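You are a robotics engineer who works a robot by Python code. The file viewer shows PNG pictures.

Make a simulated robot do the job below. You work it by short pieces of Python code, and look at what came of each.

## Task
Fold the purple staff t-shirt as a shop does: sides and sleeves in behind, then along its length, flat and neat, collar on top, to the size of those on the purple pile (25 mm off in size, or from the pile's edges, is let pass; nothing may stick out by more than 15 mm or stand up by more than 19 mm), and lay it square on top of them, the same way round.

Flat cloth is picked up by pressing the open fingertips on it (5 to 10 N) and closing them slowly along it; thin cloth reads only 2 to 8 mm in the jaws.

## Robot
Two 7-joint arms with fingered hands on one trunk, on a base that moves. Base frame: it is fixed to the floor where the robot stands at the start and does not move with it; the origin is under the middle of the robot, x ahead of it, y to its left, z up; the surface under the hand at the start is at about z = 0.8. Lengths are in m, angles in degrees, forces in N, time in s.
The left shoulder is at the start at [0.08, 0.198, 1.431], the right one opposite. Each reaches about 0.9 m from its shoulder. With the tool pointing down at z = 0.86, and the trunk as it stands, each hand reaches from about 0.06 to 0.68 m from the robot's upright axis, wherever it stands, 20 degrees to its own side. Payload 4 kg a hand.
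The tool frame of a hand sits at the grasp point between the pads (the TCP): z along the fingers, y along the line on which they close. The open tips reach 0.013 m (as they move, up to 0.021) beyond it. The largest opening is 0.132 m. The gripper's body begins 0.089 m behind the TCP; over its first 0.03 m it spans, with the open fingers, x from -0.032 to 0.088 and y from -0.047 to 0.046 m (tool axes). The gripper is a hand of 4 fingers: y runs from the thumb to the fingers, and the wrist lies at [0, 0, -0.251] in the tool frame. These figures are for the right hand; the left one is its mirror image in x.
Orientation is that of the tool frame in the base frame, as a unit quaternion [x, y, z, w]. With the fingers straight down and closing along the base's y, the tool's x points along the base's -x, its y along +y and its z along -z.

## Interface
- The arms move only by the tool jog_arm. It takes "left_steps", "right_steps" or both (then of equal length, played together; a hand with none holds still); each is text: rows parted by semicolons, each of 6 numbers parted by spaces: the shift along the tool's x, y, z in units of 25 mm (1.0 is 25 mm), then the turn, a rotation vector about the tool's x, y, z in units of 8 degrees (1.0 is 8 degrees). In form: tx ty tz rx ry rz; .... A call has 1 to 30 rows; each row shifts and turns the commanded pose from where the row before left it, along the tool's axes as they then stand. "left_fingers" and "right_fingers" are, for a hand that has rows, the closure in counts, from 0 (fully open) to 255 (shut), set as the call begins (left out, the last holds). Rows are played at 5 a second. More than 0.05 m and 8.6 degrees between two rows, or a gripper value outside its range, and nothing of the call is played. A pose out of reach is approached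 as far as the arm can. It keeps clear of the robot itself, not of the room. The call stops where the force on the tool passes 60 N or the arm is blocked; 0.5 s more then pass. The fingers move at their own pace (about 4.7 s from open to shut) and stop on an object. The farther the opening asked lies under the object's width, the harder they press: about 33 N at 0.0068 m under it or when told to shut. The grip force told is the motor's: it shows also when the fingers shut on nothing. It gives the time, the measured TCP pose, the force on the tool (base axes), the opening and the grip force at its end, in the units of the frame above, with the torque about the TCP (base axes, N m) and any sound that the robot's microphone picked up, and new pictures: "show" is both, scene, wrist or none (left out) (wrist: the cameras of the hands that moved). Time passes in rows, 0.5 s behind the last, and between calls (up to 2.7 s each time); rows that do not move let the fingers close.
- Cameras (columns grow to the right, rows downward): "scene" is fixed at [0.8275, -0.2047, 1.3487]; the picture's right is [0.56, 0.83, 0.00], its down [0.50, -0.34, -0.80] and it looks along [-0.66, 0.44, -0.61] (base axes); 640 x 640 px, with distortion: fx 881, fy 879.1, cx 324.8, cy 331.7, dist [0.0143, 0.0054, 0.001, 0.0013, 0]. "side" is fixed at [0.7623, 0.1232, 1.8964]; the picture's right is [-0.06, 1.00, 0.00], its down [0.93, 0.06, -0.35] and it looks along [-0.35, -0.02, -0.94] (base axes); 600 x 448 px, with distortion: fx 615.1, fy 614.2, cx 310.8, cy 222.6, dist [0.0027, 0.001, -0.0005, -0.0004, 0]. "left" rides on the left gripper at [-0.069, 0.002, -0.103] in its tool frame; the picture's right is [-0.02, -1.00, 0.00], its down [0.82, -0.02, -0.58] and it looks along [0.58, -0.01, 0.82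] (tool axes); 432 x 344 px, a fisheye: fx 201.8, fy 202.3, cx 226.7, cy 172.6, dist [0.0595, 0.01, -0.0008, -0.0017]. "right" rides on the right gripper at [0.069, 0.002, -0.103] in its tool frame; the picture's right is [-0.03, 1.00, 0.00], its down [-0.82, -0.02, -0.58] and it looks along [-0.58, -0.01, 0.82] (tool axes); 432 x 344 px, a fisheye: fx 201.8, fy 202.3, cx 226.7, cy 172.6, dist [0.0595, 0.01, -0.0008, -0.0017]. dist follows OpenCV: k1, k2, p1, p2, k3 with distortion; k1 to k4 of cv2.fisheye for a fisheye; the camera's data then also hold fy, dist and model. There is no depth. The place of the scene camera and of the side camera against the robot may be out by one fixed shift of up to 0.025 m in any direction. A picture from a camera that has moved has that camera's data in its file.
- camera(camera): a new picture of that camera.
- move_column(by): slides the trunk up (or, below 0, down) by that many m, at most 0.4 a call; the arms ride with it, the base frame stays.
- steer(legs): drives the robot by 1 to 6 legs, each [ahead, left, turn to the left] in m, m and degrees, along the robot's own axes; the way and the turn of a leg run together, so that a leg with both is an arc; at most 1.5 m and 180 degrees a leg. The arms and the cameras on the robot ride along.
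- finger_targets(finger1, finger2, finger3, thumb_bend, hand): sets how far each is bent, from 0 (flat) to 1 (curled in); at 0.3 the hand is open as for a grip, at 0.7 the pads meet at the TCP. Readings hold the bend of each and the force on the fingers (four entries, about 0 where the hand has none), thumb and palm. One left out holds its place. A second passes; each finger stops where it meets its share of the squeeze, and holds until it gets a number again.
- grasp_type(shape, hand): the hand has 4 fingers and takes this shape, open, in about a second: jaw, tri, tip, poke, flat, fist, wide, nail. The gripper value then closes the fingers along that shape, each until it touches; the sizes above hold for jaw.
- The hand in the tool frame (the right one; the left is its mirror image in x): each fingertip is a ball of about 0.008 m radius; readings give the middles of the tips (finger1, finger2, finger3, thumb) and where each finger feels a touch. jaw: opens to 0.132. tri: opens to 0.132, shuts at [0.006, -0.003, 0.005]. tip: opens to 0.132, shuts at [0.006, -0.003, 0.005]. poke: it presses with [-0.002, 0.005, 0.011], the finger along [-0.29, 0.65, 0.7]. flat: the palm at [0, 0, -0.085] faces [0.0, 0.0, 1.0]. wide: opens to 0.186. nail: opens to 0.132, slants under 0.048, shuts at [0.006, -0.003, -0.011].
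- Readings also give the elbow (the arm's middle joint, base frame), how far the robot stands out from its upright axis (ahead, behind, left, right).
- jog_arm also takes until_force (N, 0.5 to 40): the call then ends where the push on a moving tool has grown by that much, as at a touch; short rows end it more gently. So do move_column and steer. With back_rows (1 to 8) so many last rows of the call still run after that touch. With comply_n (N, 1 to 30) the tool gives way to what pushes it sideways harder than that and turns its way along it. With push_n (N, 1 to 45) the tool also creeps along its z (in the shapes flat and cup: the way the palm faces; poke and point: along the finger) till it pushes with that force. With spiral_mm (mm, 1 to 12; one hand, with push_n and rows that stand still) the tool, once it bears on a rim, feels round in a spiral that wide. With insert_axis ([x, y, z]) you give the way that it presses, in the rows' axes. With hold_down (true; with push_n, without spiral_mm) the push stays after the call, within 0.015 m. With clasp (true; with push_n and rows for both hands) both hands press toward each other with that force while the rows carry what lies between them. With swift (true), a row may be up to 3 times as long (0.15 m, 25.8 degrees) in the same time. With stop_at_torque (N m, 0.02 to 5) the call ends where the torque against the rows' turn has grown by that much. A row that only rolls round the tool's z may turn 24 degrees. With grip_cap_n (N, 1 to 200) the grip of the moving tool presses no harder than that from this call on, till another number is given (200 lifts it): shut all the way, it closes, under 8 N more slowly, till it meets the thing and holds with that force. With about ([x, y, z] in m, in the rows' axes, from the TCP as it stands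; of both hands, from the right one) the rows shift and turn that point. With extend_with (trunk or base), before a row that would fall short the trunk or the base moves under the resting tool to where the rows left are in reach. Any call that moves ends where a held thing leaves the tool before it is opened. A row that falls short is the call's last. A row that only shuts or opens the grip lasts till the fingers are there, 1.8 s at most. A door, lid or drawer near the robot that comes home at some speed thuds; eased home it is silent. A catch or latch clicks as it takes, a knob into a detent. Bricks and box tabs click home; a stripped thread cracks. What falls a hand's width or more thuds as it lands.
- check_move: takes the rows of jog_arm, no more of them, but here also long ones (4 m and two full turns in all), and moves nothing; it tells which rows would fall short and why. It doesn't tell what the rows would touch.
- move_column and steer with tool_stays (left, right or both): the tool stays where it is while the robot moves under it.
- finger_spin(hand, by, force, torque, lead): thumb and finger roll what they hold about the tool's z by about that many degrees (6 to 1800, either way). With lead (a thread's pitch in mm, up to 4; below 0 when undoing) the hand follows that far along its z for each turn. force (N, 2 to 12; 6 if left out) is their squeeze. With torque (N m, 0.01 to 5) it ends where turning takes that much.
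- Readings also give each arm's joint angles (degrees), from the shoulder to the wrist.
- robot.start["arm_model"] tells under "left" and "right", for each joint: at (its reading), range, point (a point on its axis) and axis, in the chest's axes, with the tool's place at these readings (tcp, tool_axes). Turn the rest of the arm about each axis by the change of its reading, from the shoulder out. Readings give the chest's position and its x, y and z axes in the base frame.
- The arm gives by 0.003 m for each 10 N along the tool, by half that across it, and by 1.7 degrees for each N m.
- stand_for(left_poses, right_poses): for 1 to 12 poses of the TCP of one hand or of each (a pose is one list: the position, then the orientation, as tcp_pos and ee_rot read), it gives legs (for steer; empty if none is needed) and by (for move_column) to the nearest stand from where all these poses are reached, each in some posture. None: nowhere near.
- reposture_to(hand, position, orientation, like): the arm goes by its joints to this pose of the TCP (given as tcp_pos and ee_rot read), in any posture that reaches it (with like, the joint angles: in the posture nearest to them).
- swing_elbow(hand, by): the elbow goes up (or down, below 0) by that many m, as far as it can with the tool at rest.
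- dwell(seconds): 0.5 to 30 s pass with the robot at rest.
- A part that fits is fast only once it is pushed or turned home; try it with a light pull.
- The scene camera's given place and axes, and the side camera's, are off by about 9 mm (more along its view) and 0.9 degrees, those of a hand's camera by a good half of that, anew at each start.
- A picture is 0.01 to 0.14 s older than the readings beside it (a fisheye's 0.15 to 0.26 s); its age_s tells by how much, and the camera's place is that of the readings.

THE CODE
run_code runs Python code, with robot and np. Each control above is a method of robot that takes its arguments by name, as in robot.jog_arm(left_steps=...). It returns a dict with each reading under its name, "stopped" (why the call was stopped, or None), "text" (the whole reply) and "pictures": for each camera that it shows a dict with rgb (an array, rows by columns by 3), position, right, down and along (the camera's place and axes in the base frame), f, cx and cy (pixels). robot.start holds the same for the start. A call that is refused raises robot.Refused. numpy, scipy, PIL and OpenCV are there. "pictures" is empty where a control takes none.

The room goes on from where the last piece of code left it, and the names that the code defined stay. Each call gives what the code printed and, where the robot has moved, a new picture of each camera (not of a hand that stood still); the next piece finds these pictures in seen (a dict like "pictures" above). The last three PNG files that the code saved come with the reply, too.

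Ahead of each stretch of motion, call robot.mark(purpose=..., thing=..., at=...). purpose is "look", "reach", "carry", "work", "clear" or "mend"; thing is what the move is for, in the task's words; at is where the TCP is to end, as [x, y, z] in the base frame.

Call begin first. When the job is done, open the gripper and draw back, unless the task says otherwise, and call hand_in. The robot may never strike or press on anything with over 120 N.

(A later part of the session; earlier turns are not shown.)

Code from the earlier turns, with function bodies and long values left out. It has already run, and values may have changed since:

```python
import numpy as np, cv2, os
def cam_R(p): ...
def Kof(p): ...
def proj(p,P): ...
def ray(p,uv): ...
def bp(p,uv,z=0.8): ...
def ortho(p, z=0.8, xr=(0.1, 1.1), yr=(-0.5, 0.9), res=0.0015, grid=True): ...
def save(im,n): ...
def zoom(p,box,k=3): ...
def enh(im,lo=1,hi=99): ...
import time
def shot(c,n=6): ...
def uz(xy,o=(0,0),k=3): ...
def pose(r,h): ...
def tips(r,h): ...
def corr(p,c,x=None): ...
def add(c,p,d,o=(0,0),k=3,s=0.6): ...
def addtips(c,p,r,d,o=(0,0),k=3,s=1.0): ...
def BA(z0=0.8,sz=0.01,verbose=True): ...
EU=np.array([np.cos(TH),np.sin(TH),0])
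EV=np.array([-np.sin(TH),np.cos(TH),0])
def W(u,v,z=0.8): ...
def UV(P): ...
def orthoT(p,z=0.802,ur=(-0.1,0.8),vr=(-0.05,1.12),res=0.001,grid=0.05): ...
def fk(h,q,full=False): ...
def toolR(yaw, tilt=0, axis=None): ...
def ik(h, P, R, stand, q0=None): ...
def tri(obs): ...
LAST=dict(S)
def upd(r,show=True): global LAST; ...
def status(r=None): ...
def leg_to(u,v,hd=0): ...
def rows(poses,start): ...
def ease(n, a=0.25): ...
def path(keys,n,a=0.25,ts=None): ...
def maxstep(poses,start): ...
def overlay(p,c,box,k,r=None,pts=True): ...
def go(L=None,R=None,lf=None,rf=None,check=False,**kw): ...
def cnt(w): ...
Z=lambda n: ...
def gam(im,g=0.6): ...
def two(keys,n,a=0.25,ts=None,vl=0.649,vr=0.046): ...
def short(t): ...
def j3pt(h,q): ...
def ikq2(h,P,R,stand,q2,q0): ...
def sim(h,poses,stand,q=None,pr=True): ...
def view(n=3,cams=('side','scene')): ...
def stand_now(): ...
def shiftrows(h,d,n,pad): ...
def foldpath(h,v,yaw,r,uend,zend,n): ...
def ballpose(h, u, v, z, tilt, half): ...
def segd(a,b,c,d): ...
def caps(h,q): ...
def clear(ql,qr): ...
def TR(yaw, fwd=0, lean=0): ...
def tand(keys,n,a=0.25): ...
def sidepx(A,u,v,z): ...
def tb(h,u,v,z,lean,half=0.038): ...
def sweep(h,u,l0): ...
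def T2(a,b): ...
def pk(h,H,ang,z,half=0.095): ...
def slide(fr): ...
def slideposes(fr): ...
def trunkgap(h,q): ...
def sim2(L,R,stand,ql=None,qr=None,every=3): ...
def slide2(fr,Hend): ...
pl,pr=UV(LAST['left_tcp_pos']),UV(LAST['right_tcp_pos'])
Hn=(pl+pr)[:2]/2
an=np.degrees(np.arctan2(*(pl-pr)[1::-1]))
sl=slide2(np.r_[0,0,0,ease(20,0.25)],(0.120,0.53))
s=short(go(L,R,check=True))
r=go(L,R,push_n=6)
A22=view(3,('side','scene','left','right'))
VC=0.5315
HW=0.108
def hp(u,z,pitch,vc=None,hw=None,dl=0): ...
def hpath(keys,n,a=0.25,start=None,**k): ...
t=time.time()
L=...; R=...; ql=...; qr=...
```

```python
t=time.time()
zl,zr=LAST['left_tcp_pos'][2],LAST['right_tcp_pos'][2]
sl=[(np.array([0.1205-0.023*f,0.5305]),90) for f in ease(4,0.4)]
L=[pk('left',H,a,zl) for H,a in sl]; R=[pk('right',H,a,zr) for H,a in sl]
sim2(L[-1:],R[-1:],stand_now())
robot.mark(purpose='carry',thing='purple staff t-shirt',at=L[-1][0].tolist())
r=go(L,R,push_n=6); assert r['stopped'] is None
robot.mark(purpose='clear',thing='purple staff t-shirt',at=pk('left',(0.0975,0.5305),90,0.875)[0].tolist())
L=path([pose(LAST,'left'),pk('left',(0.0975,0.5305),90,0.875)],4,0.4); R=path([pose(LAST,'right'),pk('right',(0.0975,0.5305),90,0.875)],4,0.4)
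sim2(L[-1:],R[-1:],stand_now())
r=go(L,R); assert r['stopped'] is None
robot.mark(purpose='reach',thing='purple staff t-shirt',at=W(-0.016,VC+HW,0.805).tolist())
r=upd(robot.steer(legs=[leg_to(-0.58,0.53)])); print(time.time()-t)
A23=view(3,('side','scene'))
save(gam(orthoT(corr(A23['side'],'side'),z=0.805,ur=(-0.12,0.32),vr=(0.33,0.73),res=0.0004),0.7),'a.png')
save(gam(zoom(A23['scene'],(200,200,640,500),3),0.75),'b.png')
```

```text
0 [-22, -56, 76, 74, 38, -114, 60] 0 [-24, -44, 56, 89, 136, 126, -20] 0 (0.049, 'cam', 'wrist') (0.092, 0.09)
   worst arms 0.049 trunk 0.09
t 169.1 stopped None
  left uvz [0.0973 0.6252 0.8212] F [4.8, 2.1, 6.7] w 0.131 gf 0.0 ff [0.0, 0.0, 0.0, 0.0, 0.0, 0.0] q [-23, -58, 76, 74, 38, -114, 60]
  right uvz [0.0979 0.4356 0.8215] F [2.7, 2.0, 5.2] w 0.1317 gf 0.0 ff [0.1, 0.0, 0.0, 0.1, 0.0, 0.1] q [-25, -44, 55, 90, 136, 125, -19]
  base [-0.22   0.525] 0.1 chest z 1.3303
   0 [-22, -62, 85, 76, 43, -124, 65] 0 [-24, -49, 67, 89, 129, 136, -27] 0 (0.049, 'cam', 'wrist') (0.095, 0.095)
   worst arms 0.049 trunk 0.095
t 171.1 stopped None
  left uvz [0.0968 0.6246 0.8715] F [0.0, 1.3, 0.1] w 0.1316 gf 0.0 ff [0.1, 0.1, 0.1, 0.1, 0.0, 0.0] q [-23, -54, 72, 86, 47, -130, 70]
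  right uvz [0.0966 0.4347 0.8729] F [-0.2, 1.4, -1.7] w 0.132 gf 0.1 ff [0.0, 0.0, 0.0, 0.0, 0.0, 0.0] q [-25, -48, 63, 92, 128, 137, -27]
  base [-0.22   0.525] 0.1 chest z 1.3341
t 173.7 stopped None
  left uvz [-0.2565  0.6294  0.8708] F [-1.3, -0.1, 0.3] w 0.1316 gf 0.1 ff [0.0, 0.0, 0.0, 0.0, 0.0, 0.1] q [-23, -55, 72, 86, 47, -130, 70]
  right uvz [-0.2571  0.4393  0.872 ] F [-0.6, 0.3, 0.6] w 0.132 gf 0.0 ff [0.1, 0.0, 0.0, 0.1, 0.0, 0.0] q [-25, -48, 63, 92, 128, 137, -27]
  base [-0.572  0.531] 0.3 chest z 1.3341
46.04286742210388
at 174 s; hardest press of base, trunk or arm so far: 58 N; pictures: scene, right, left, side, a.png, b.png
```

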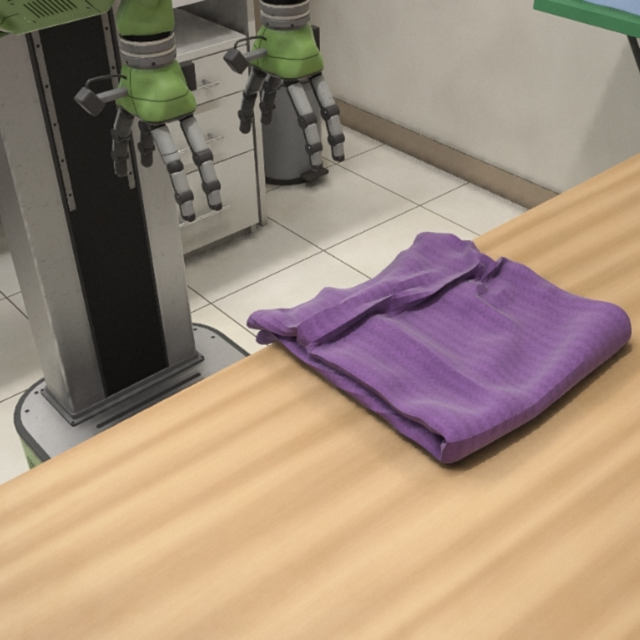

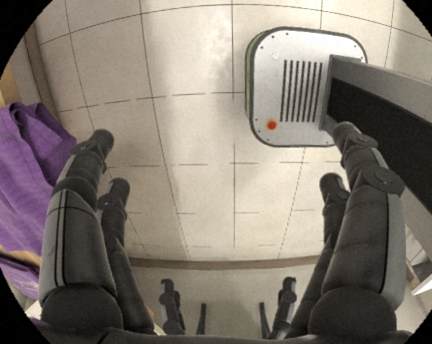

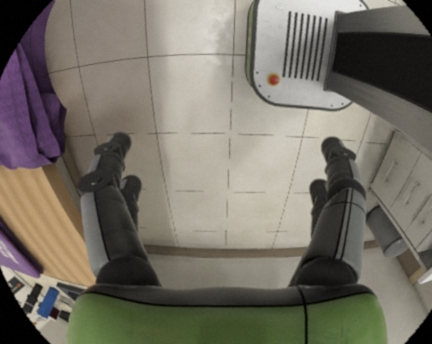

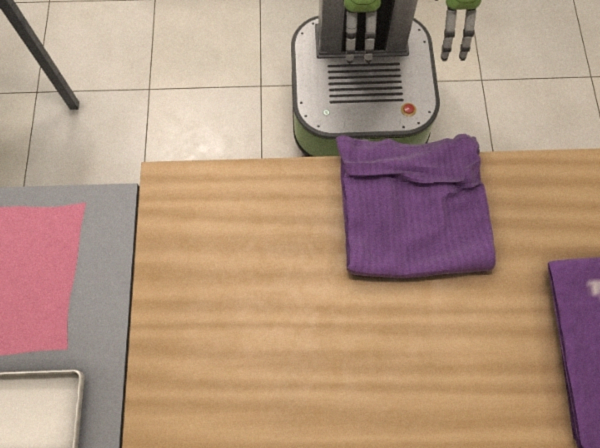

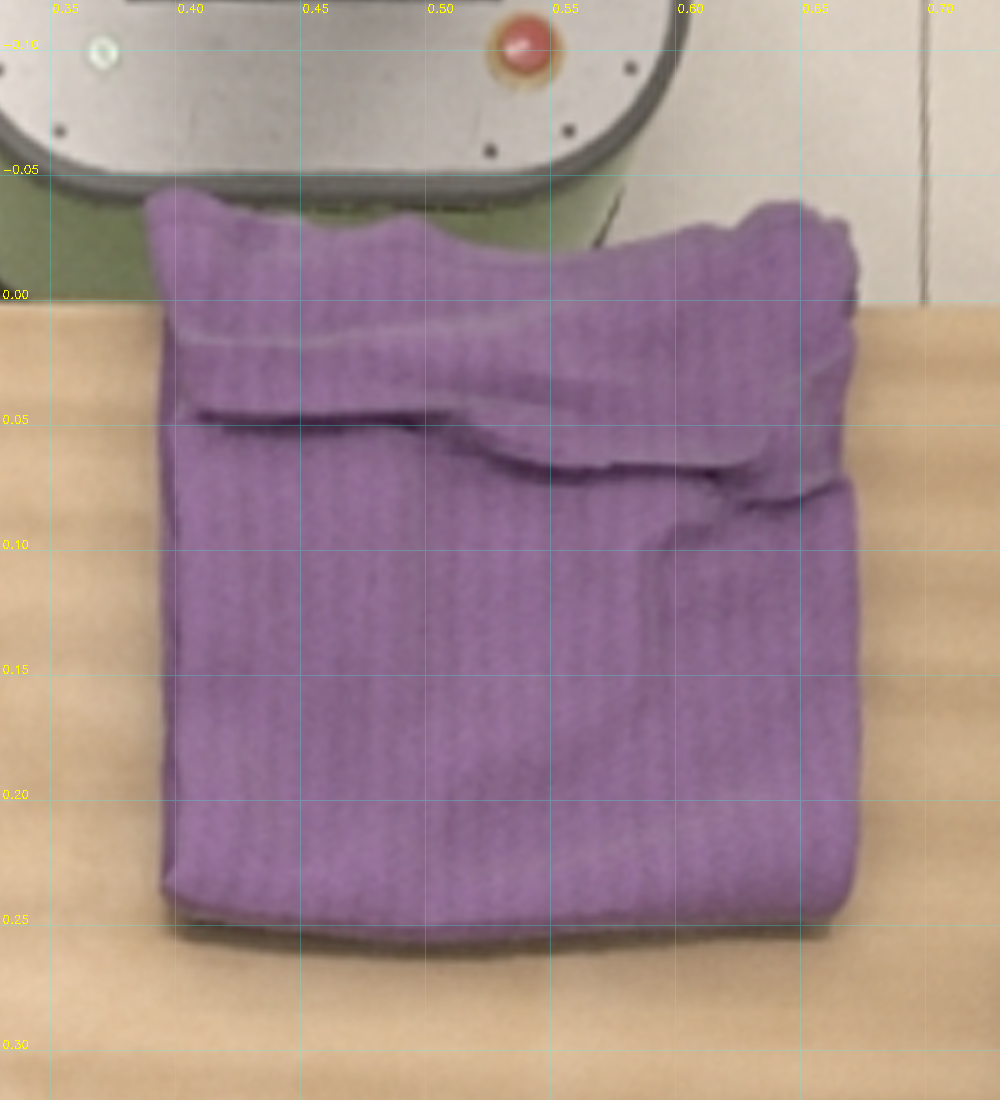

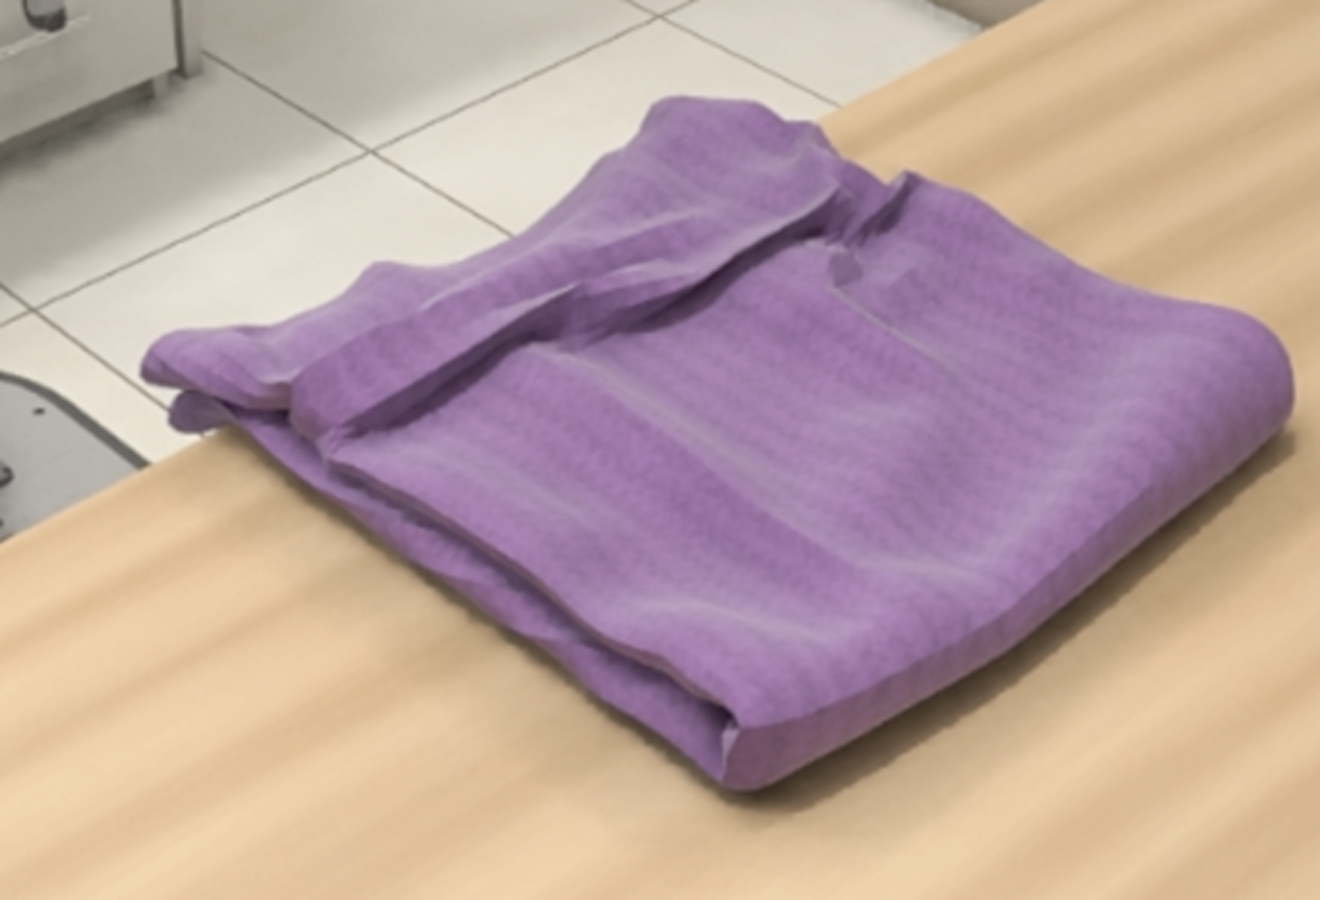

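```python
import inspect
status()
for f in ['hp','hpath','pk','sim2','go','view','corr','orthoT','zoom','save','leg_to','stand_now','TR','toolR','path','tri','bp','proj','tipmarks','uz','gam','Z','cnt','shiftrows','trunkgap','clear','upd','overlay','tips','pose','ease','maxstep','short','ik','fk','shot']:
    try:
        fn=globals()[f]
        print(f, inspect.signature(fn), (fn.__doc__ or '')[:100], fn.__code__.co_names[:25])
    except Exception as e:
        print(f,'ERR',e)
```

```text
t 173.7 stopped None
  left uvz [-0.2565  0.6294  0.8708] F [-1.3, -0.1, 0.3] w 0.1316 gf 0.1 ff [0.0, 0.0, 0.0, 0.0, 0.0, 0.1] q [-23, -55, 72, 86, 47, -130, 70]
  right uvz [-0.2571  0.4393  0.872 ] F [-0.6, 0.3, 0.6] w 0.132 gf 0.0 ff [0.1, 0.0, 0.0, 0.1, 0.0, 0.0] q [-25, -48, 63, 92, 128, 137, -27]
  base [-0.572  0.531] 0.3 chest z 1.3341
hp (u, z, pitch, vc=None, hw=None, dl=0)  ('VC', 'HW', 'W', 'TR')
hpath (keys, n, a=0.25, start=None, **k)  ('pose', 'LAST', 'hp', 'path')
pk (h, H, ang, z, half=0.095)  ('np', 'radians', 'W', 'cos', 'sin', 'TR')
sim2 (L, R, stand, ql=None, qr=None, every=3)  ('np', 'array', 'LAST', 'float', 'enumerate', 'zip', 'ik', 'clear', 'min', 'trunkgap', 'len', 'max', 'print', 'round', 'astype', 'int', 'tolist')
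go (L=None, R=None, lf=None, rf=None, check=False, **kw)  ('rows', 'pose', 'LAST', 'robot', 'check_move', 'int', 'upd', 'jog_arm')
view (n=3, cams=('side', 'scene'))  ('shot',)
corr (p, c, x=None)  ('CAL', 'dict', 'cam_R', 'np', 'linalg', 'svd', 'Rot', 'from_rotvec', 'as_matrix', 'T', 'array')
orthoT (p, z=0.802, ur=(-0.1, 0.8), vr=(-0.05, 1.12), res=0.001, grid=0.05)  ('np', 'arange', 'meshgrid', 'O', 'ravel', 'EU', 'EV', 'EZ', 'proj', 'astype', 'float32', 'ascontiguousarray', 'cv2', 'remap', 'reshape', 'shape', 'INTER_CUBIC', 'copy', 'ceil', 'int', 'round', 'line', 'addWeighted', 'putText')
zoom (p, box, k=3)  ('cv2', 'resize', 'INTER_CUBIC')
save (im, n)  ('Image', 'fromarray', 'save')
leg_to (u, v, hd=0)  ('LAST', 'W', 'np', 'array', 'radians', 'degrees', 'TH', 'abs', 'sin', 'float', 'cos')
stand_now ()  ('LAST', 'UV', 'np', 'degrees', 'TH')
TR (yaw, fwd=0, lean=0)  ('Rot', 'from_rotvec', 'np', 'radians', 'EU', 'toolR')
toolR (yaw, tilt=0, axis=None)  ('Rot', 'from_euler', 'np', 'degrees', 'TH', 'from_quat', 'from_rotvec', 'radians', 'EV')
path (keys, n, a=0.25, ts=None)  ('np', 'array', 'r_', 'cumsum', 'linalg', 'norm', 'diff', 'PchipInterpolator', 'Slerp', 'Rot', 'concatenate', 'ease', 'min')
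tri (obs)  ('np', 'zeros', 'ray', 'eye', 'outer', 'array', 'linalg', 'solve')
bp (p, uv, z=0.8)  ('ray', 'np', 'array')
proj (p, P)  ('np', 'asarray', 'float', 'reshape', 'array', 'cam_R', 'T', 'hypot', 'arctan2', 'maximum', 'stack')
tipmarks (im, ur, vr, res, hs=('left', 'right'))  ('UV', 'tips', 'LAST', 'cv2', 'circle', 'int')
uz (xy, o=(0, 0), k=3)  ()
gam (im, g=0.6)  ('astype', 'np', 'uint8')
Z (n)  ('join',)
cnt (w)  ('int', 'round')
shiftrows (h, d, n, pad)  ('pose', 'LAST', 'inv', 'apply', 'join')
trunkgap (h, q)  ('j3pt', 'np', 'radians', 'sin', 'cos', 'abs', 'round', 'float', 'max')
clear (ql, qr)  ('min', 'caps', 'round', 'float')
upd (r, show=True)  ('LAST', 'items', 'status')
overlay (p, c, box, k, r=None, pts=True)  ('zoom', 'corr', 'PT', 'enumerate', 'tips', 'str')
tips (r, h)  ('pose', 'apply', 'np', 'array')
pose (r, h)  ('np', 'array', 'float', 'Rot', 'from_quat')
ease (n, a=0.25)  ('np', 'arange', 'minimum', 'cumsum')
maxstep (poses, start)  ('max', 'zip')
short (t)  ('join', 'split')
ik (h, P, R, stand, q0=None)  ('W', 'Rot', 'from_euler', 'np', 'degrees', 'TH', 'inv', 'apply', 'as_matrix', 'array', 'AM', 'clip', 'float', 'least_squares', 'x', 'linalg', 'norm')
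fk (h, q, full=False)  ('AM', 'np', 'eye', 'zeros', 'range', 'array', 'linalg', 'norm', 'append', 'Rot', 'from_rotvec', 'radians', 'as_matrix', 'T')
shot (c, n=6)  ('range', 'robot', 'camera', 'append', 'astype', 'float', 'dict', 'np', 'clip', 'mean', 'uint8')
at 174 s; hardest press of base, trunk or arm so far: 58 N; pictures: none, as the robot has not moved
```

```python
V=view(3,('side','scene','left','right'))
print(type(V), list(V.keys()) if isinstance(V,dict) else len(V))
import cv2
a=cv2.resize(V['side']['rgb'],None,fx=1.5,fy=1.5,interpolation=cv2.INTER_CUBIC)
save(a,'a.png')
save(V['scene']['rgb'],'b.png')
save(np.hstack([cv2.resize(V[h]['rgb'],None,fx=1.7,fy=1.7,interpolation=cv2.INTER_CUBIC) for h in ('left','right')]),'c.png')
import dis
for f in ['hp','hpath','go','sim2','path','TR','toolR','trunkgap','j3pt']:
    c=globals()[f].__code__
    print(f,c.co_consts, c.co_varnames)
print(hp(-0.1,0.82,10))
print(VC,HW)
```

```text
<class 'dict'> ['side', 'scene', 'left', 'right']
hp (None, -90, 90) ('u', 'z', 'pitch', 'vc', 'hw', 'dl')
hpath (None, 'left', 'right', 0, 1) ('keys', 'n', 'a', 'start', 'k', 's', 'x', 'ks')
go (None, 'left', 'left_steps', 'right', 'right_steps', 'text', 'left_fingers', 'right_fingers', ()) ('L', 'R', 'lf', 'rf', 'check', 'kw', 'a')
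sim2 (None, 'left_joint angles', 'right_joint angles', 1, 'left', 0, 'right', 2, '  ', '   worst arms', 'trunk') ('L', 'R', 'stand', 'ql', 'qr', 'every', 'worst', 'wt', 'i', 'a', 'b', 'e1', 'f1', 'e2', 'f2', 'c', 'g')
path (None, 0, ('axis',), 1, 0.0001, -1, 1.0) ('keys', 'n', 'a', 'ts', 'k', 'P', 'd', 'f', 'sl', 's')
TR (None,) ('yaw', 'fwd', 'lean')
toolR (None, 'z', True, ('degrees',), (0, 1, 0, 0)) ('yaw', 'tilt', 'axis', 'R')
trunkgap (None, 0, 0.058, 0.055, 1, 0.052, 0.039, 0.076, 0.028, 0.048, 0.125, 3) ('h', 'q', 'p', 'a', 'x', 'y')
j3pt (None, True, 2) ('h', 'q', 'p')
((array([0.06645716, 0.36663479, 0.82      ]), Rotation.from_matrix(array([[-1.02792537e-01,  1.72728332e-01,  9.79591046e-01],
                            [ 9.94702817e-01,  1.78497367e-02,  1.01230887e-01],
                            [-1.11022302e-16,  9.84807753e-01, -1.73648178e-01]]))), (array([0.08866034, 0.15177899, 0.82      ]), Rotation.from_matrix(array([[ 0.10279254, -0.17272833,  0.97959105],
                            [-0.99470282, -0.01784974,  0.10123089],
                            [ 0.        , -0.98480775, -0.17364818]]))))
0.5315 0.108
at 174 s; hardest press of base, trunk or arm so far: 58 N; pictures: a.png, b.png, c.png
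```

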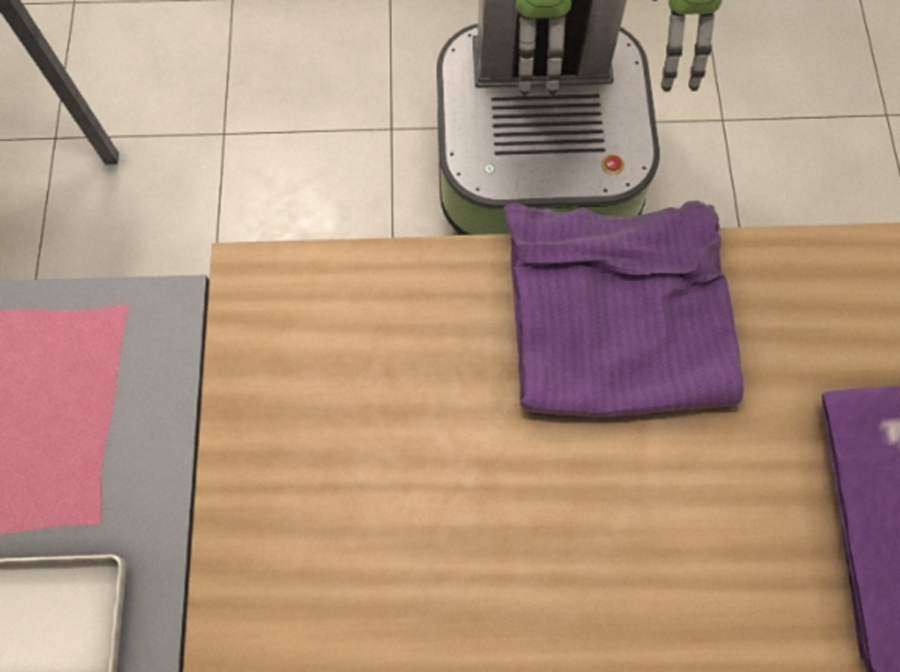

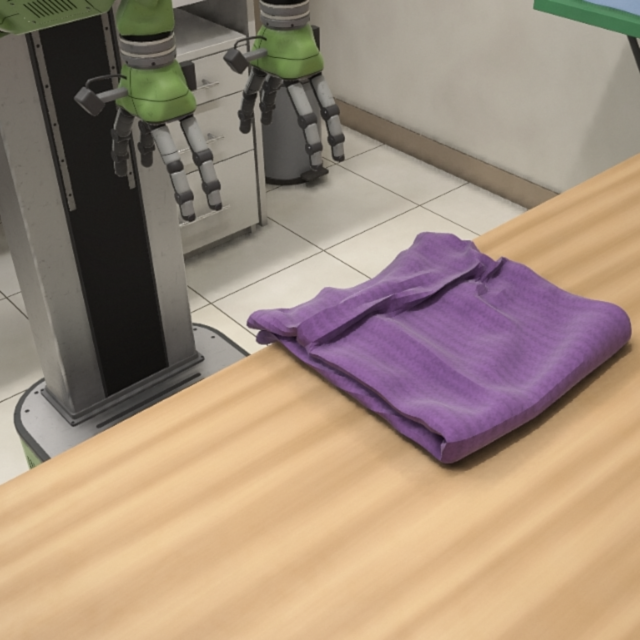

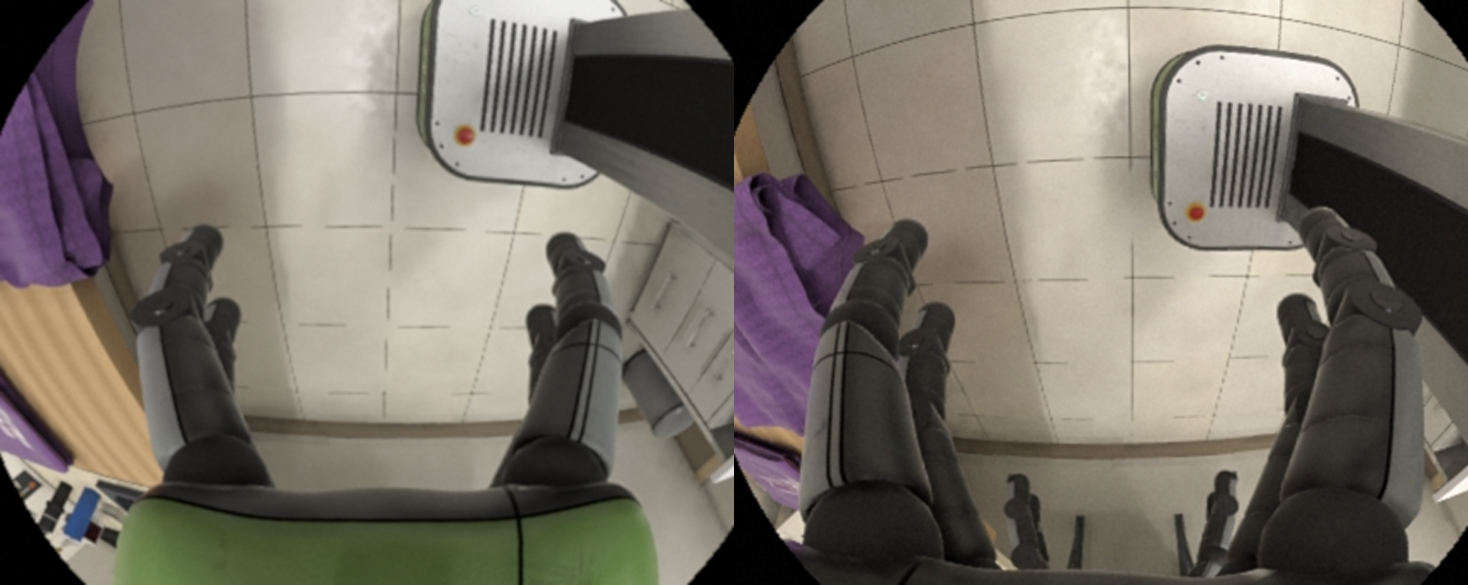

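```python
VC=0.534
L,R=hpath([(-0.17,0.865,55),(-0.11,0.835,25),(-0.085,0.812,10)],30)
print(maxstep(L,pose(LAST,'left')),maxstep(R,pose(LAST,'right')))
st=stand_now(); print(st)
sim2(L,R,st,every=2)
print(short(go(L,R,check=True)))
print({k:v for k,v in LAST.items() if k not in('text','pictures')})
```

```text
(np.float64(0.008002674139518209), np.float64(3.4304606235915296)) (np.float64(0.008014123791007077), np.float64(3.443613024888545))
(np.float64(-0.5724484827118655), np.float64(0.5306528005910776), np.float64(0.2999999999999998), 1.3341)
   0 [-23, -53, 72, 85, 47, -130, 69] 0 [-24, -47, 63, 91, 128, 136, -27] 0 (0.05, 'cam', 'wrist') (0.092, 0.093)
   2 [-23, -53, 70, 87, 44, -127, 67] 0 [-24, -47, 61, 94, 130, 133, -25] 0 (0.053, 'cam', 'wrist') (0.092, 0.093)
   4 [-23, -53, 66, 91, 39, -121, 64] 0 [-24, -47, 58, 97, 132, 127, -21] 0 (0.057, 'cam', 'wrist') (0.093, 0.094)
   6 [-23, -53, 62, 95, 32, -113, 60] 0 [-25, -47, 54, 101, 134, 118, -16] 0 (0.062, 'cam', 'wrist') (0.094, 0.095)
   8 [-24, -52, 58, 99, 25, -104, 56] 0 [-26, -47, 50, 104, 137, 109, -10] 0 (0.067, 'cam', 'wrist') (0.096, 0.097)
   10 [-25, -52, 54, 101, 18, -95, 53] 0 [-26, -47, 46, 106, 138, 99, -5] 0 (0.071, 'cam', 'wrist') (0.098, 0.099)
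   12 [-25, -52, 50, 102, 11, -85, 51] 0 [-27, -46, 42, 108, 140, 89, 1] 0 (0.074, 'cam', 'wrist') (0.1, 0.101)
   14 [-26, -51, 45, 103, 3, -75, 50] 0 [-28, -46, 38, 108, 140, 78, 8] 0 (0.076, 'cam', 'wrist') (0.103, 0.103)
   16 [-27, -50, 41, 102, -6, -64, 51] 0 [-29, -45, 33, 107, 138, 67, 17] 0 (0.076, 'cam', 'wrist') (0.105, 0.105)
   18 [-28, -47, 36, 100, -17, -53, 55] 0 [-30, -43, 28, 105, 133, 56, 27] 0 (0.076, 'cam', 'wrist') (0.106, 0.106)
   20 [-29, -43, 30, 98, -32, -43, 63] 0 [-30, -39, 23, 102, 125, 46, 41] 0 (0.075, 'cam', 'wrist') (0.104, 0.105)
   22 [-29, -38, 22, 95, -50, -36, 77] 0 [-31, -35, 16, 99, 111, 38, 59] 0 (0.075, 'cam', 'wrist') (0.099, 0.1)
   24 [-29, -31, 13, 93, -72, -32, 97] 0 [-31, -29, 9, 95, 92, 34, 79] 0 (0.075, 'cam', 'wrist') (0.091, 0.092)
   26 [-29, -26, 7, 89, -90, -32, 114] 0 [-30, -24, 4, 91, 75, 35, 96] 0 (0.075, 'cam', 'wrist') (0.083, 0.085)
   28 [-28, -23, 4, 87, -100, -34, 125] 0 [-30, -21, 1, 88, 64, 36, 106] 0 (0.075, 'cam', 'wrist') (0.078, 0.08)
   29 [-28, -22, 3, 86, -102, -35, 128] 0 [-30, -20, 0, 87, 62, 37, 108] 0 (0.075, 'cam', 'wrist') (0.077, 0.079)
   worst arms 0.05 trunk 0.077
every row is in reach
{'stopped': None, 'clock': 173.7, 'left_tcp_pos': [-0.0882, 0.3405, 0.8708], 'left_ee_rot': [0.67, 0.742, -0.003, -0.002], 'left_force': [-1.3, -0.1, 0.3], 'left_wrist_torque': [0.2, -0.18, -0.01], 'left_grip_width': 0.1316, 'left_grasp_force': 0.1, 'left_shape': 'jaw', 'left_bend': [0.3, 0.3, 0.3, 0.3], 'left_finger forces': [0.0, 0.0, 0.0, 0.0, 0.0, 0.1], 'left_fingertips': [[-0.019, 0.0746, 0.005], [0.0179, 0.0736, 0.0044], [0.0176, -0.0745, 0.0044], [-0.0171, -0.0742, 0.0062]], 'left_joint angles': [-23.0, -54.6, 72.2, 85.8, 47.3, -130.3, 69.9], 'left_elbow': [-0.382, 0.429, 1.088], 'right_tcp_pos': [-0.0692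, 0.1513, 0.872], 'right_ee_rot': [0.742, -0.67, 0.0, 0.004], 'right_force': [-0.6, 0.3, 0.6], 'right_wrist_torque': [-0.18, 0.17, 0.1], 'right_grip_width': 0.132, 'right_grasp_force': 0.0, 'right_shape': 'jaw', 'right_bend': [0.3, 0.3, 0.3, 0.3], 'right_finger forces': [0.1, 0.0, 0.0, 0.1, 0.0, 0.0], 'right_fingertips': [[0.0181, 0.074, 0.005], [-0.0176, 0.0744, 0.0051], [-0.0177, -0.0742, 0.0052], [0.0192, -0.0735, 0.0064]], 'right_joint angles': [-24.8, -48.1, 63.3, 91.9, 128.0, 137.0, -26.8], 'right_elbow': [-0.331, -0.002, 1.069], 'trunk travel left (down, up)': [-0.744, 0.096], 'robot x, y, heading': [-0.3923, 0.2098, 6.2], 'stands out': [0.4, 0.28, 0.32, 0.32], 'chest position': [-0.3872, 0.2098, 1.3341], 'chest axes': [[0.9945, 0.1048, -0.0033], [-0.1048, 0.9945, 0.0001], [0.0033, 0.0002, 1.0]], 'arm_model': {'left': {'at': [11.37, -39.71, 69.41, 81.62, 57.67, -144.87, 136.18], 'range': [[-107.0, 107.0], [-66.0, 124.0], [-26.0, 95.0], [2.0, 147.0], [-164.0, 164.0], [-164.0, 164.0], [-172.0, 172.0]], 'point': [[0.0787, 0.1972, 0.1003], [0.0788, 0.1972, 0.0002], [-0.0263, 0.1761, -0.129], [0.0861, 0.1987, -0.257], [0.1881, 0.2192, -0.2549], [0.3775, 0.2573, -0.1793], [0.3776, 0.2573, -0.2493]], 'axis': [[-0.0008, -0.0002, 1.0], [0.1971, -0.9804, -0.0001], [0.1971, -0.9804, -0.0001], [0.1971, -0.9804, -0.0001], [-0.913, -0.1835, -0.3644], [-0.6267, -0.5984, 0.4991], [-0.0013, -0.0004, 1.0]], 'slides': [False, False, False, False, False, False, False], 'tcp': [0.3779, 0.2574, -0.4307], 'tool_axes': [[-1.0, 0.0022, -0.0013], [0.0022, 1.0, 0.0004], [0.0013, 0.0004, -1.0]]}, 'right': {'at': [-29.56, -47.06, 66.92, 91.96, 121.32, 146.11, 60.9], 'range': [[-107.0, 107.0], [-66.0, 124.0], [-26.0, 95.0], [2.0, 147.0], [-164.0, 164.0], [-164.0, 164.0], [-172.0, 172.0]], 'point':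 [[0.0787, -0.1979, 0.1002], [0.0788, -0.1979, 0.0002], [-0.028, -0.2585, -0.1144], [0.0512, -0.2136, -0.26], [0.1417, -0.1623, -0.2571], [0.3092, -0.0673, -0.1798], [0.3092, -0.0673, -0.2498]], 'axis': [[0.0008, 0.0002, -1.0], [0.4933, -0.8699, 0.0002], [0.4933, -0.8699, 0.0002], [0.4933, -0.8699, 0.0002], [0.8073, 0.4578, 0.3725], [0.4214, 0.7564, -0.5003], [0.0005, -0.0004, -1.0]], 'slides': [False, False, False, False, False, False, False], 'tcp': [0.3093, -0.0674, -0.4311], 'tool_axes': [[-1.0, 0.0002, -0.0005], [0.0002, 1.0, -0.0004], [0.0005, -0.0004, -1.0]]}}, "left joints allow a turn about the tool's z of": [260.0, -100.0], "right joints allow a turn about the tool's z of": [220.0, -150.0], 'left_mean force': [0.67, 0.17, 2.92], 'right_mean force': [0.65, 2.09, 4.2], 'the right upper arm leant on something, up to 60 N': '', 'hardest press of base, trunk or arm so far': '58 N', 'stops so far': 2, 'stopped in row 13 (right hand)': "the arm was blocked (upper arm on the robot's body); the commanded pose is now the measured one", 'the right upper arm leant on something, up to 56 N': '', 'stopped in row 8 (right hand)': "the arm was blocked (upper arm on the robot's body); the commanded pose is now the measured one", 'the right upper arm leant on something, up to 18 N': ''}
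at 174 s; hardest press of base, trunk or arm so far: 58 N; pictures: scene, side
```

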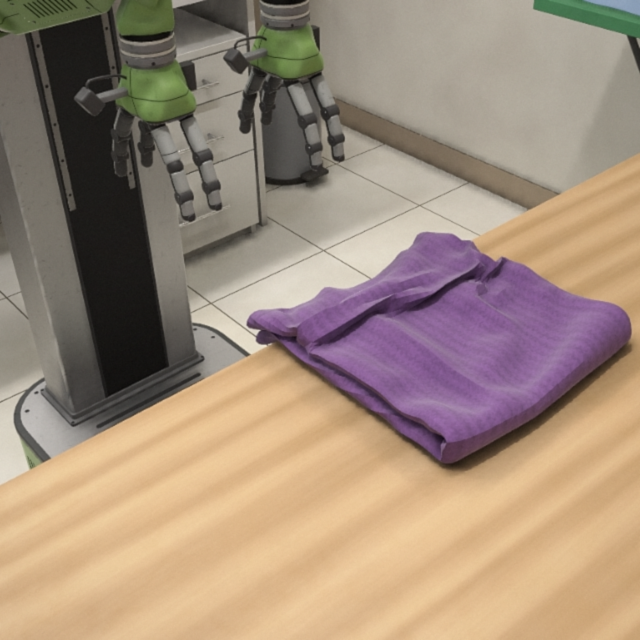

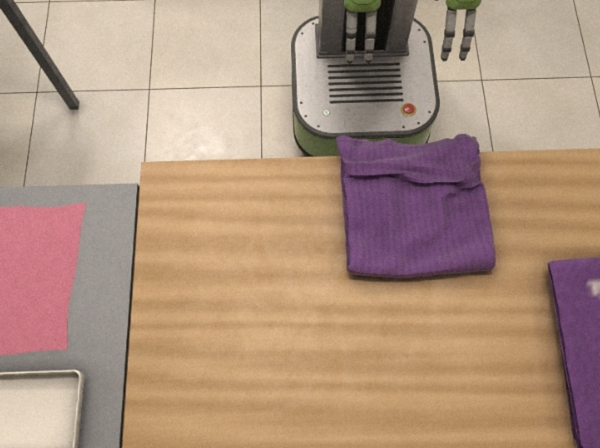

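```python
robot.mark(purpose="reach", thing="purple t-shirt, overhanging collar and hem end", at=[float(x) for x in hp(-0.015,0.805,10)[0][0]])
r=go(L,R)
V=view(3,('side','scene','left','right'))
save(np.hstack([cv2.resize(gam(V[h]['rgb'],0.75),None,fx=2,fy=2,interpolation=cv2.INTER_CUBIC) for h in ('left','right')]),'c.png')
```

```text
t 180.6 stopped None
  left uvz [-0.0875  0.6417  0.8142] F [-0.9, -0.1, 4.7] w 0.1316 gf 0.0 ff [0.0, 0.1, 0.0, 0.0, 0.0, 0.0] q [-29, -23, 3, 87, -102, -35, 128]
  right uvz [-0.0873  0.4261  0.8133] F [-2.9, 1.4, -5.2] w 0.132 gf 0.1 ff [0.0, 0.0, 0.1, 0.0, 0.0, 0.0] q [-31, -21, 0, 88, 62, 38, 108]
  base [-0.573  0.531] 0.3 chest z 1.3341
at 181 s; hardest press of base, trunk or arm so far: 58 N; pictures: scene, right, left, side, c.png
```

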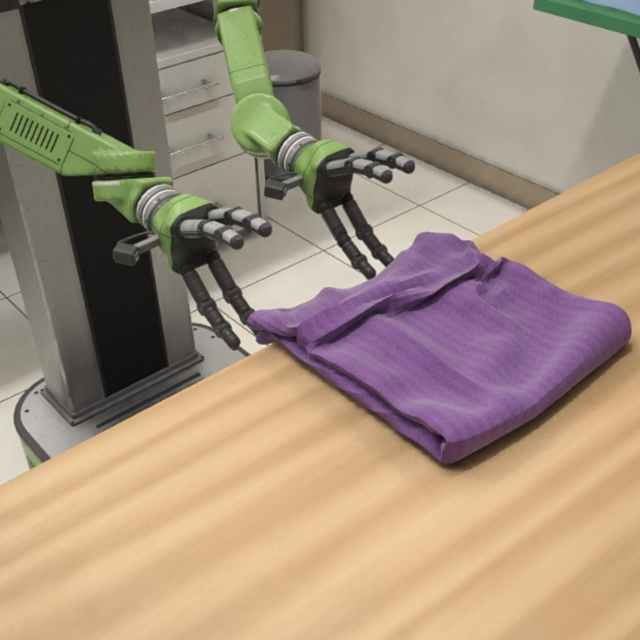

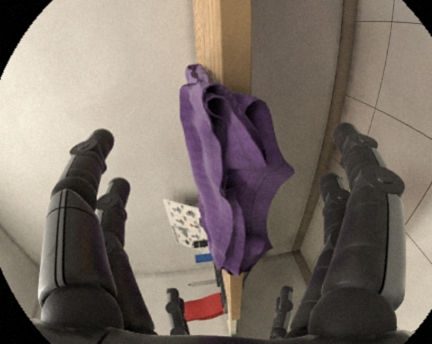

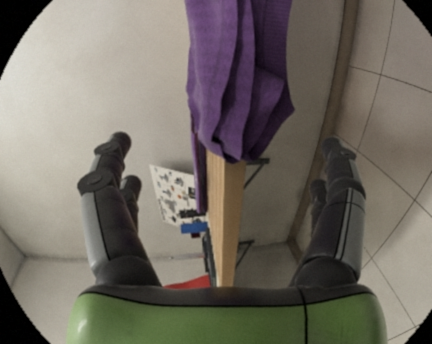

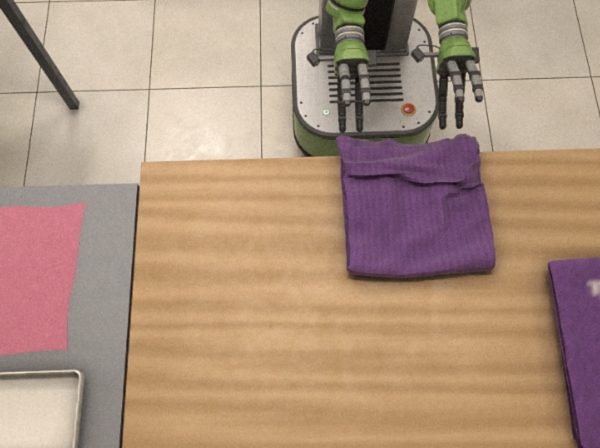

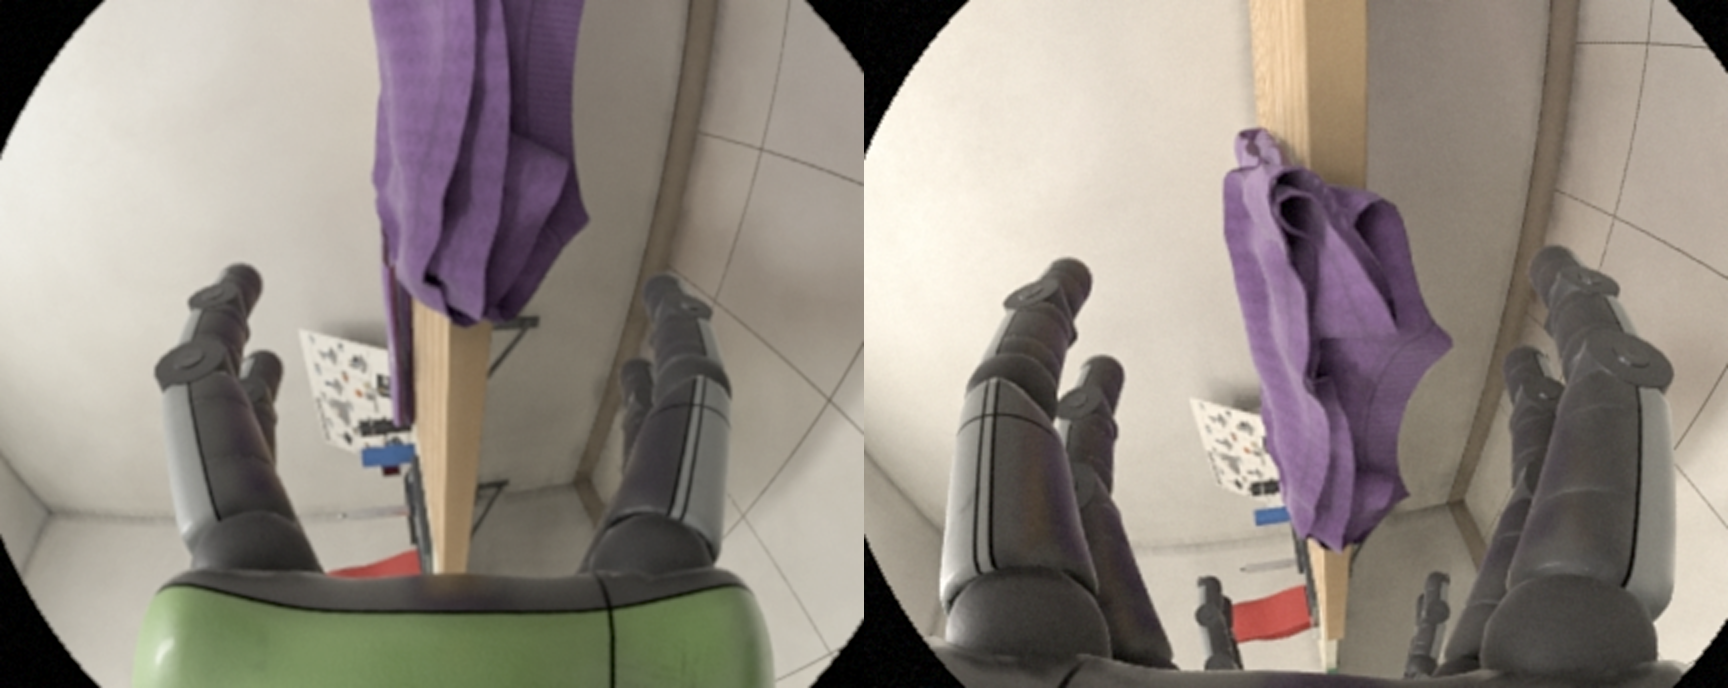

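```python
V=view(6,('side','scene','left','right'))
VA=V
C={k:corr(V[k],k) for k in V}
def orthoU(p,u,vr,zr,res=0.0003,grid=0.02):
    vs=np.arange(vr[1],vr[0],-res); zs=np.arange(zr[1],zr[0],-res)
    VV,ZZ=np.meshgrid(vs,zs)
    P=np.array(W(0,0,0))[None,:]+u*np.array(EU)[None,:]+VV.ravel()[:,None]*np.array(EV)[None,:]+ZZ.ravel()[:,None]*np.array([0,0,1.])[None,:]
    q=proj(p,P).astype(np.float32)
    im=cv2.remap(np.ascontiguousarray(p['rgb']),np.ascontiguousarray(q[:,0].reshape(VV.shape)),np.ascontiguousarray(q[:,1].reshape(VV.shape)),cv2.INTER_CUBIC)
    im=gam(im,0.7); o=im.copy()
    for v in np.arange(np.ceil(vr[0]/grid)*grid,vr[1],grid):
        x=int(round((vr[1]-v)/res)); cv2.line(o,(x,0),(x,o.shape[0]),(255,255,0),1); cv2.putText(o,'%.2f'%v,(x+2,12),0,0.4,(0,0,0),1)
    for z in np.arange(np.ceil(zr[0]/grid)*grid,zr[1],grid):
        y=int(round((zr[1]-z)/res)); cv2.line(o,(0,y),(o.shape[1],y),(255,255,0),1); cv2.putText(o,'%.2f'%z,(2,y-2),0,0.4,(0,0,0),1)
    return cv2.addWeighted(im,0.6,o,0.4,0)
print({h:np.round(UV(C[h]['position']),4) for h in ('left','right')})
a=orthoU(C['left'],-0.02,(0.50,0.72),(0.72,0.86),0.00025)
b=orthoU(C['right'],-0.02,(0.35,0.57),(0.72,0.86),0.00025)
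save(np.hstack([a,b]),'a.png')
save(np.rot90(gam(zoom(V['left'],(160,0,320,200),6),0.7),-1).copy(),'b.png')
save(np.rot90(gam(zoom(V['right'],(160,50,320,290),6),0.7),-1).copy(),'c.png')
```

```text
{'left': array([-0.1983,  0.5673,  0.8337]), 'right': array([-0.1845,  0.3623,  0.8254])}
at 181 s; hardest press of base, trunk or arm so far: 58 N; pictures: a.png, b.png, c.png
```

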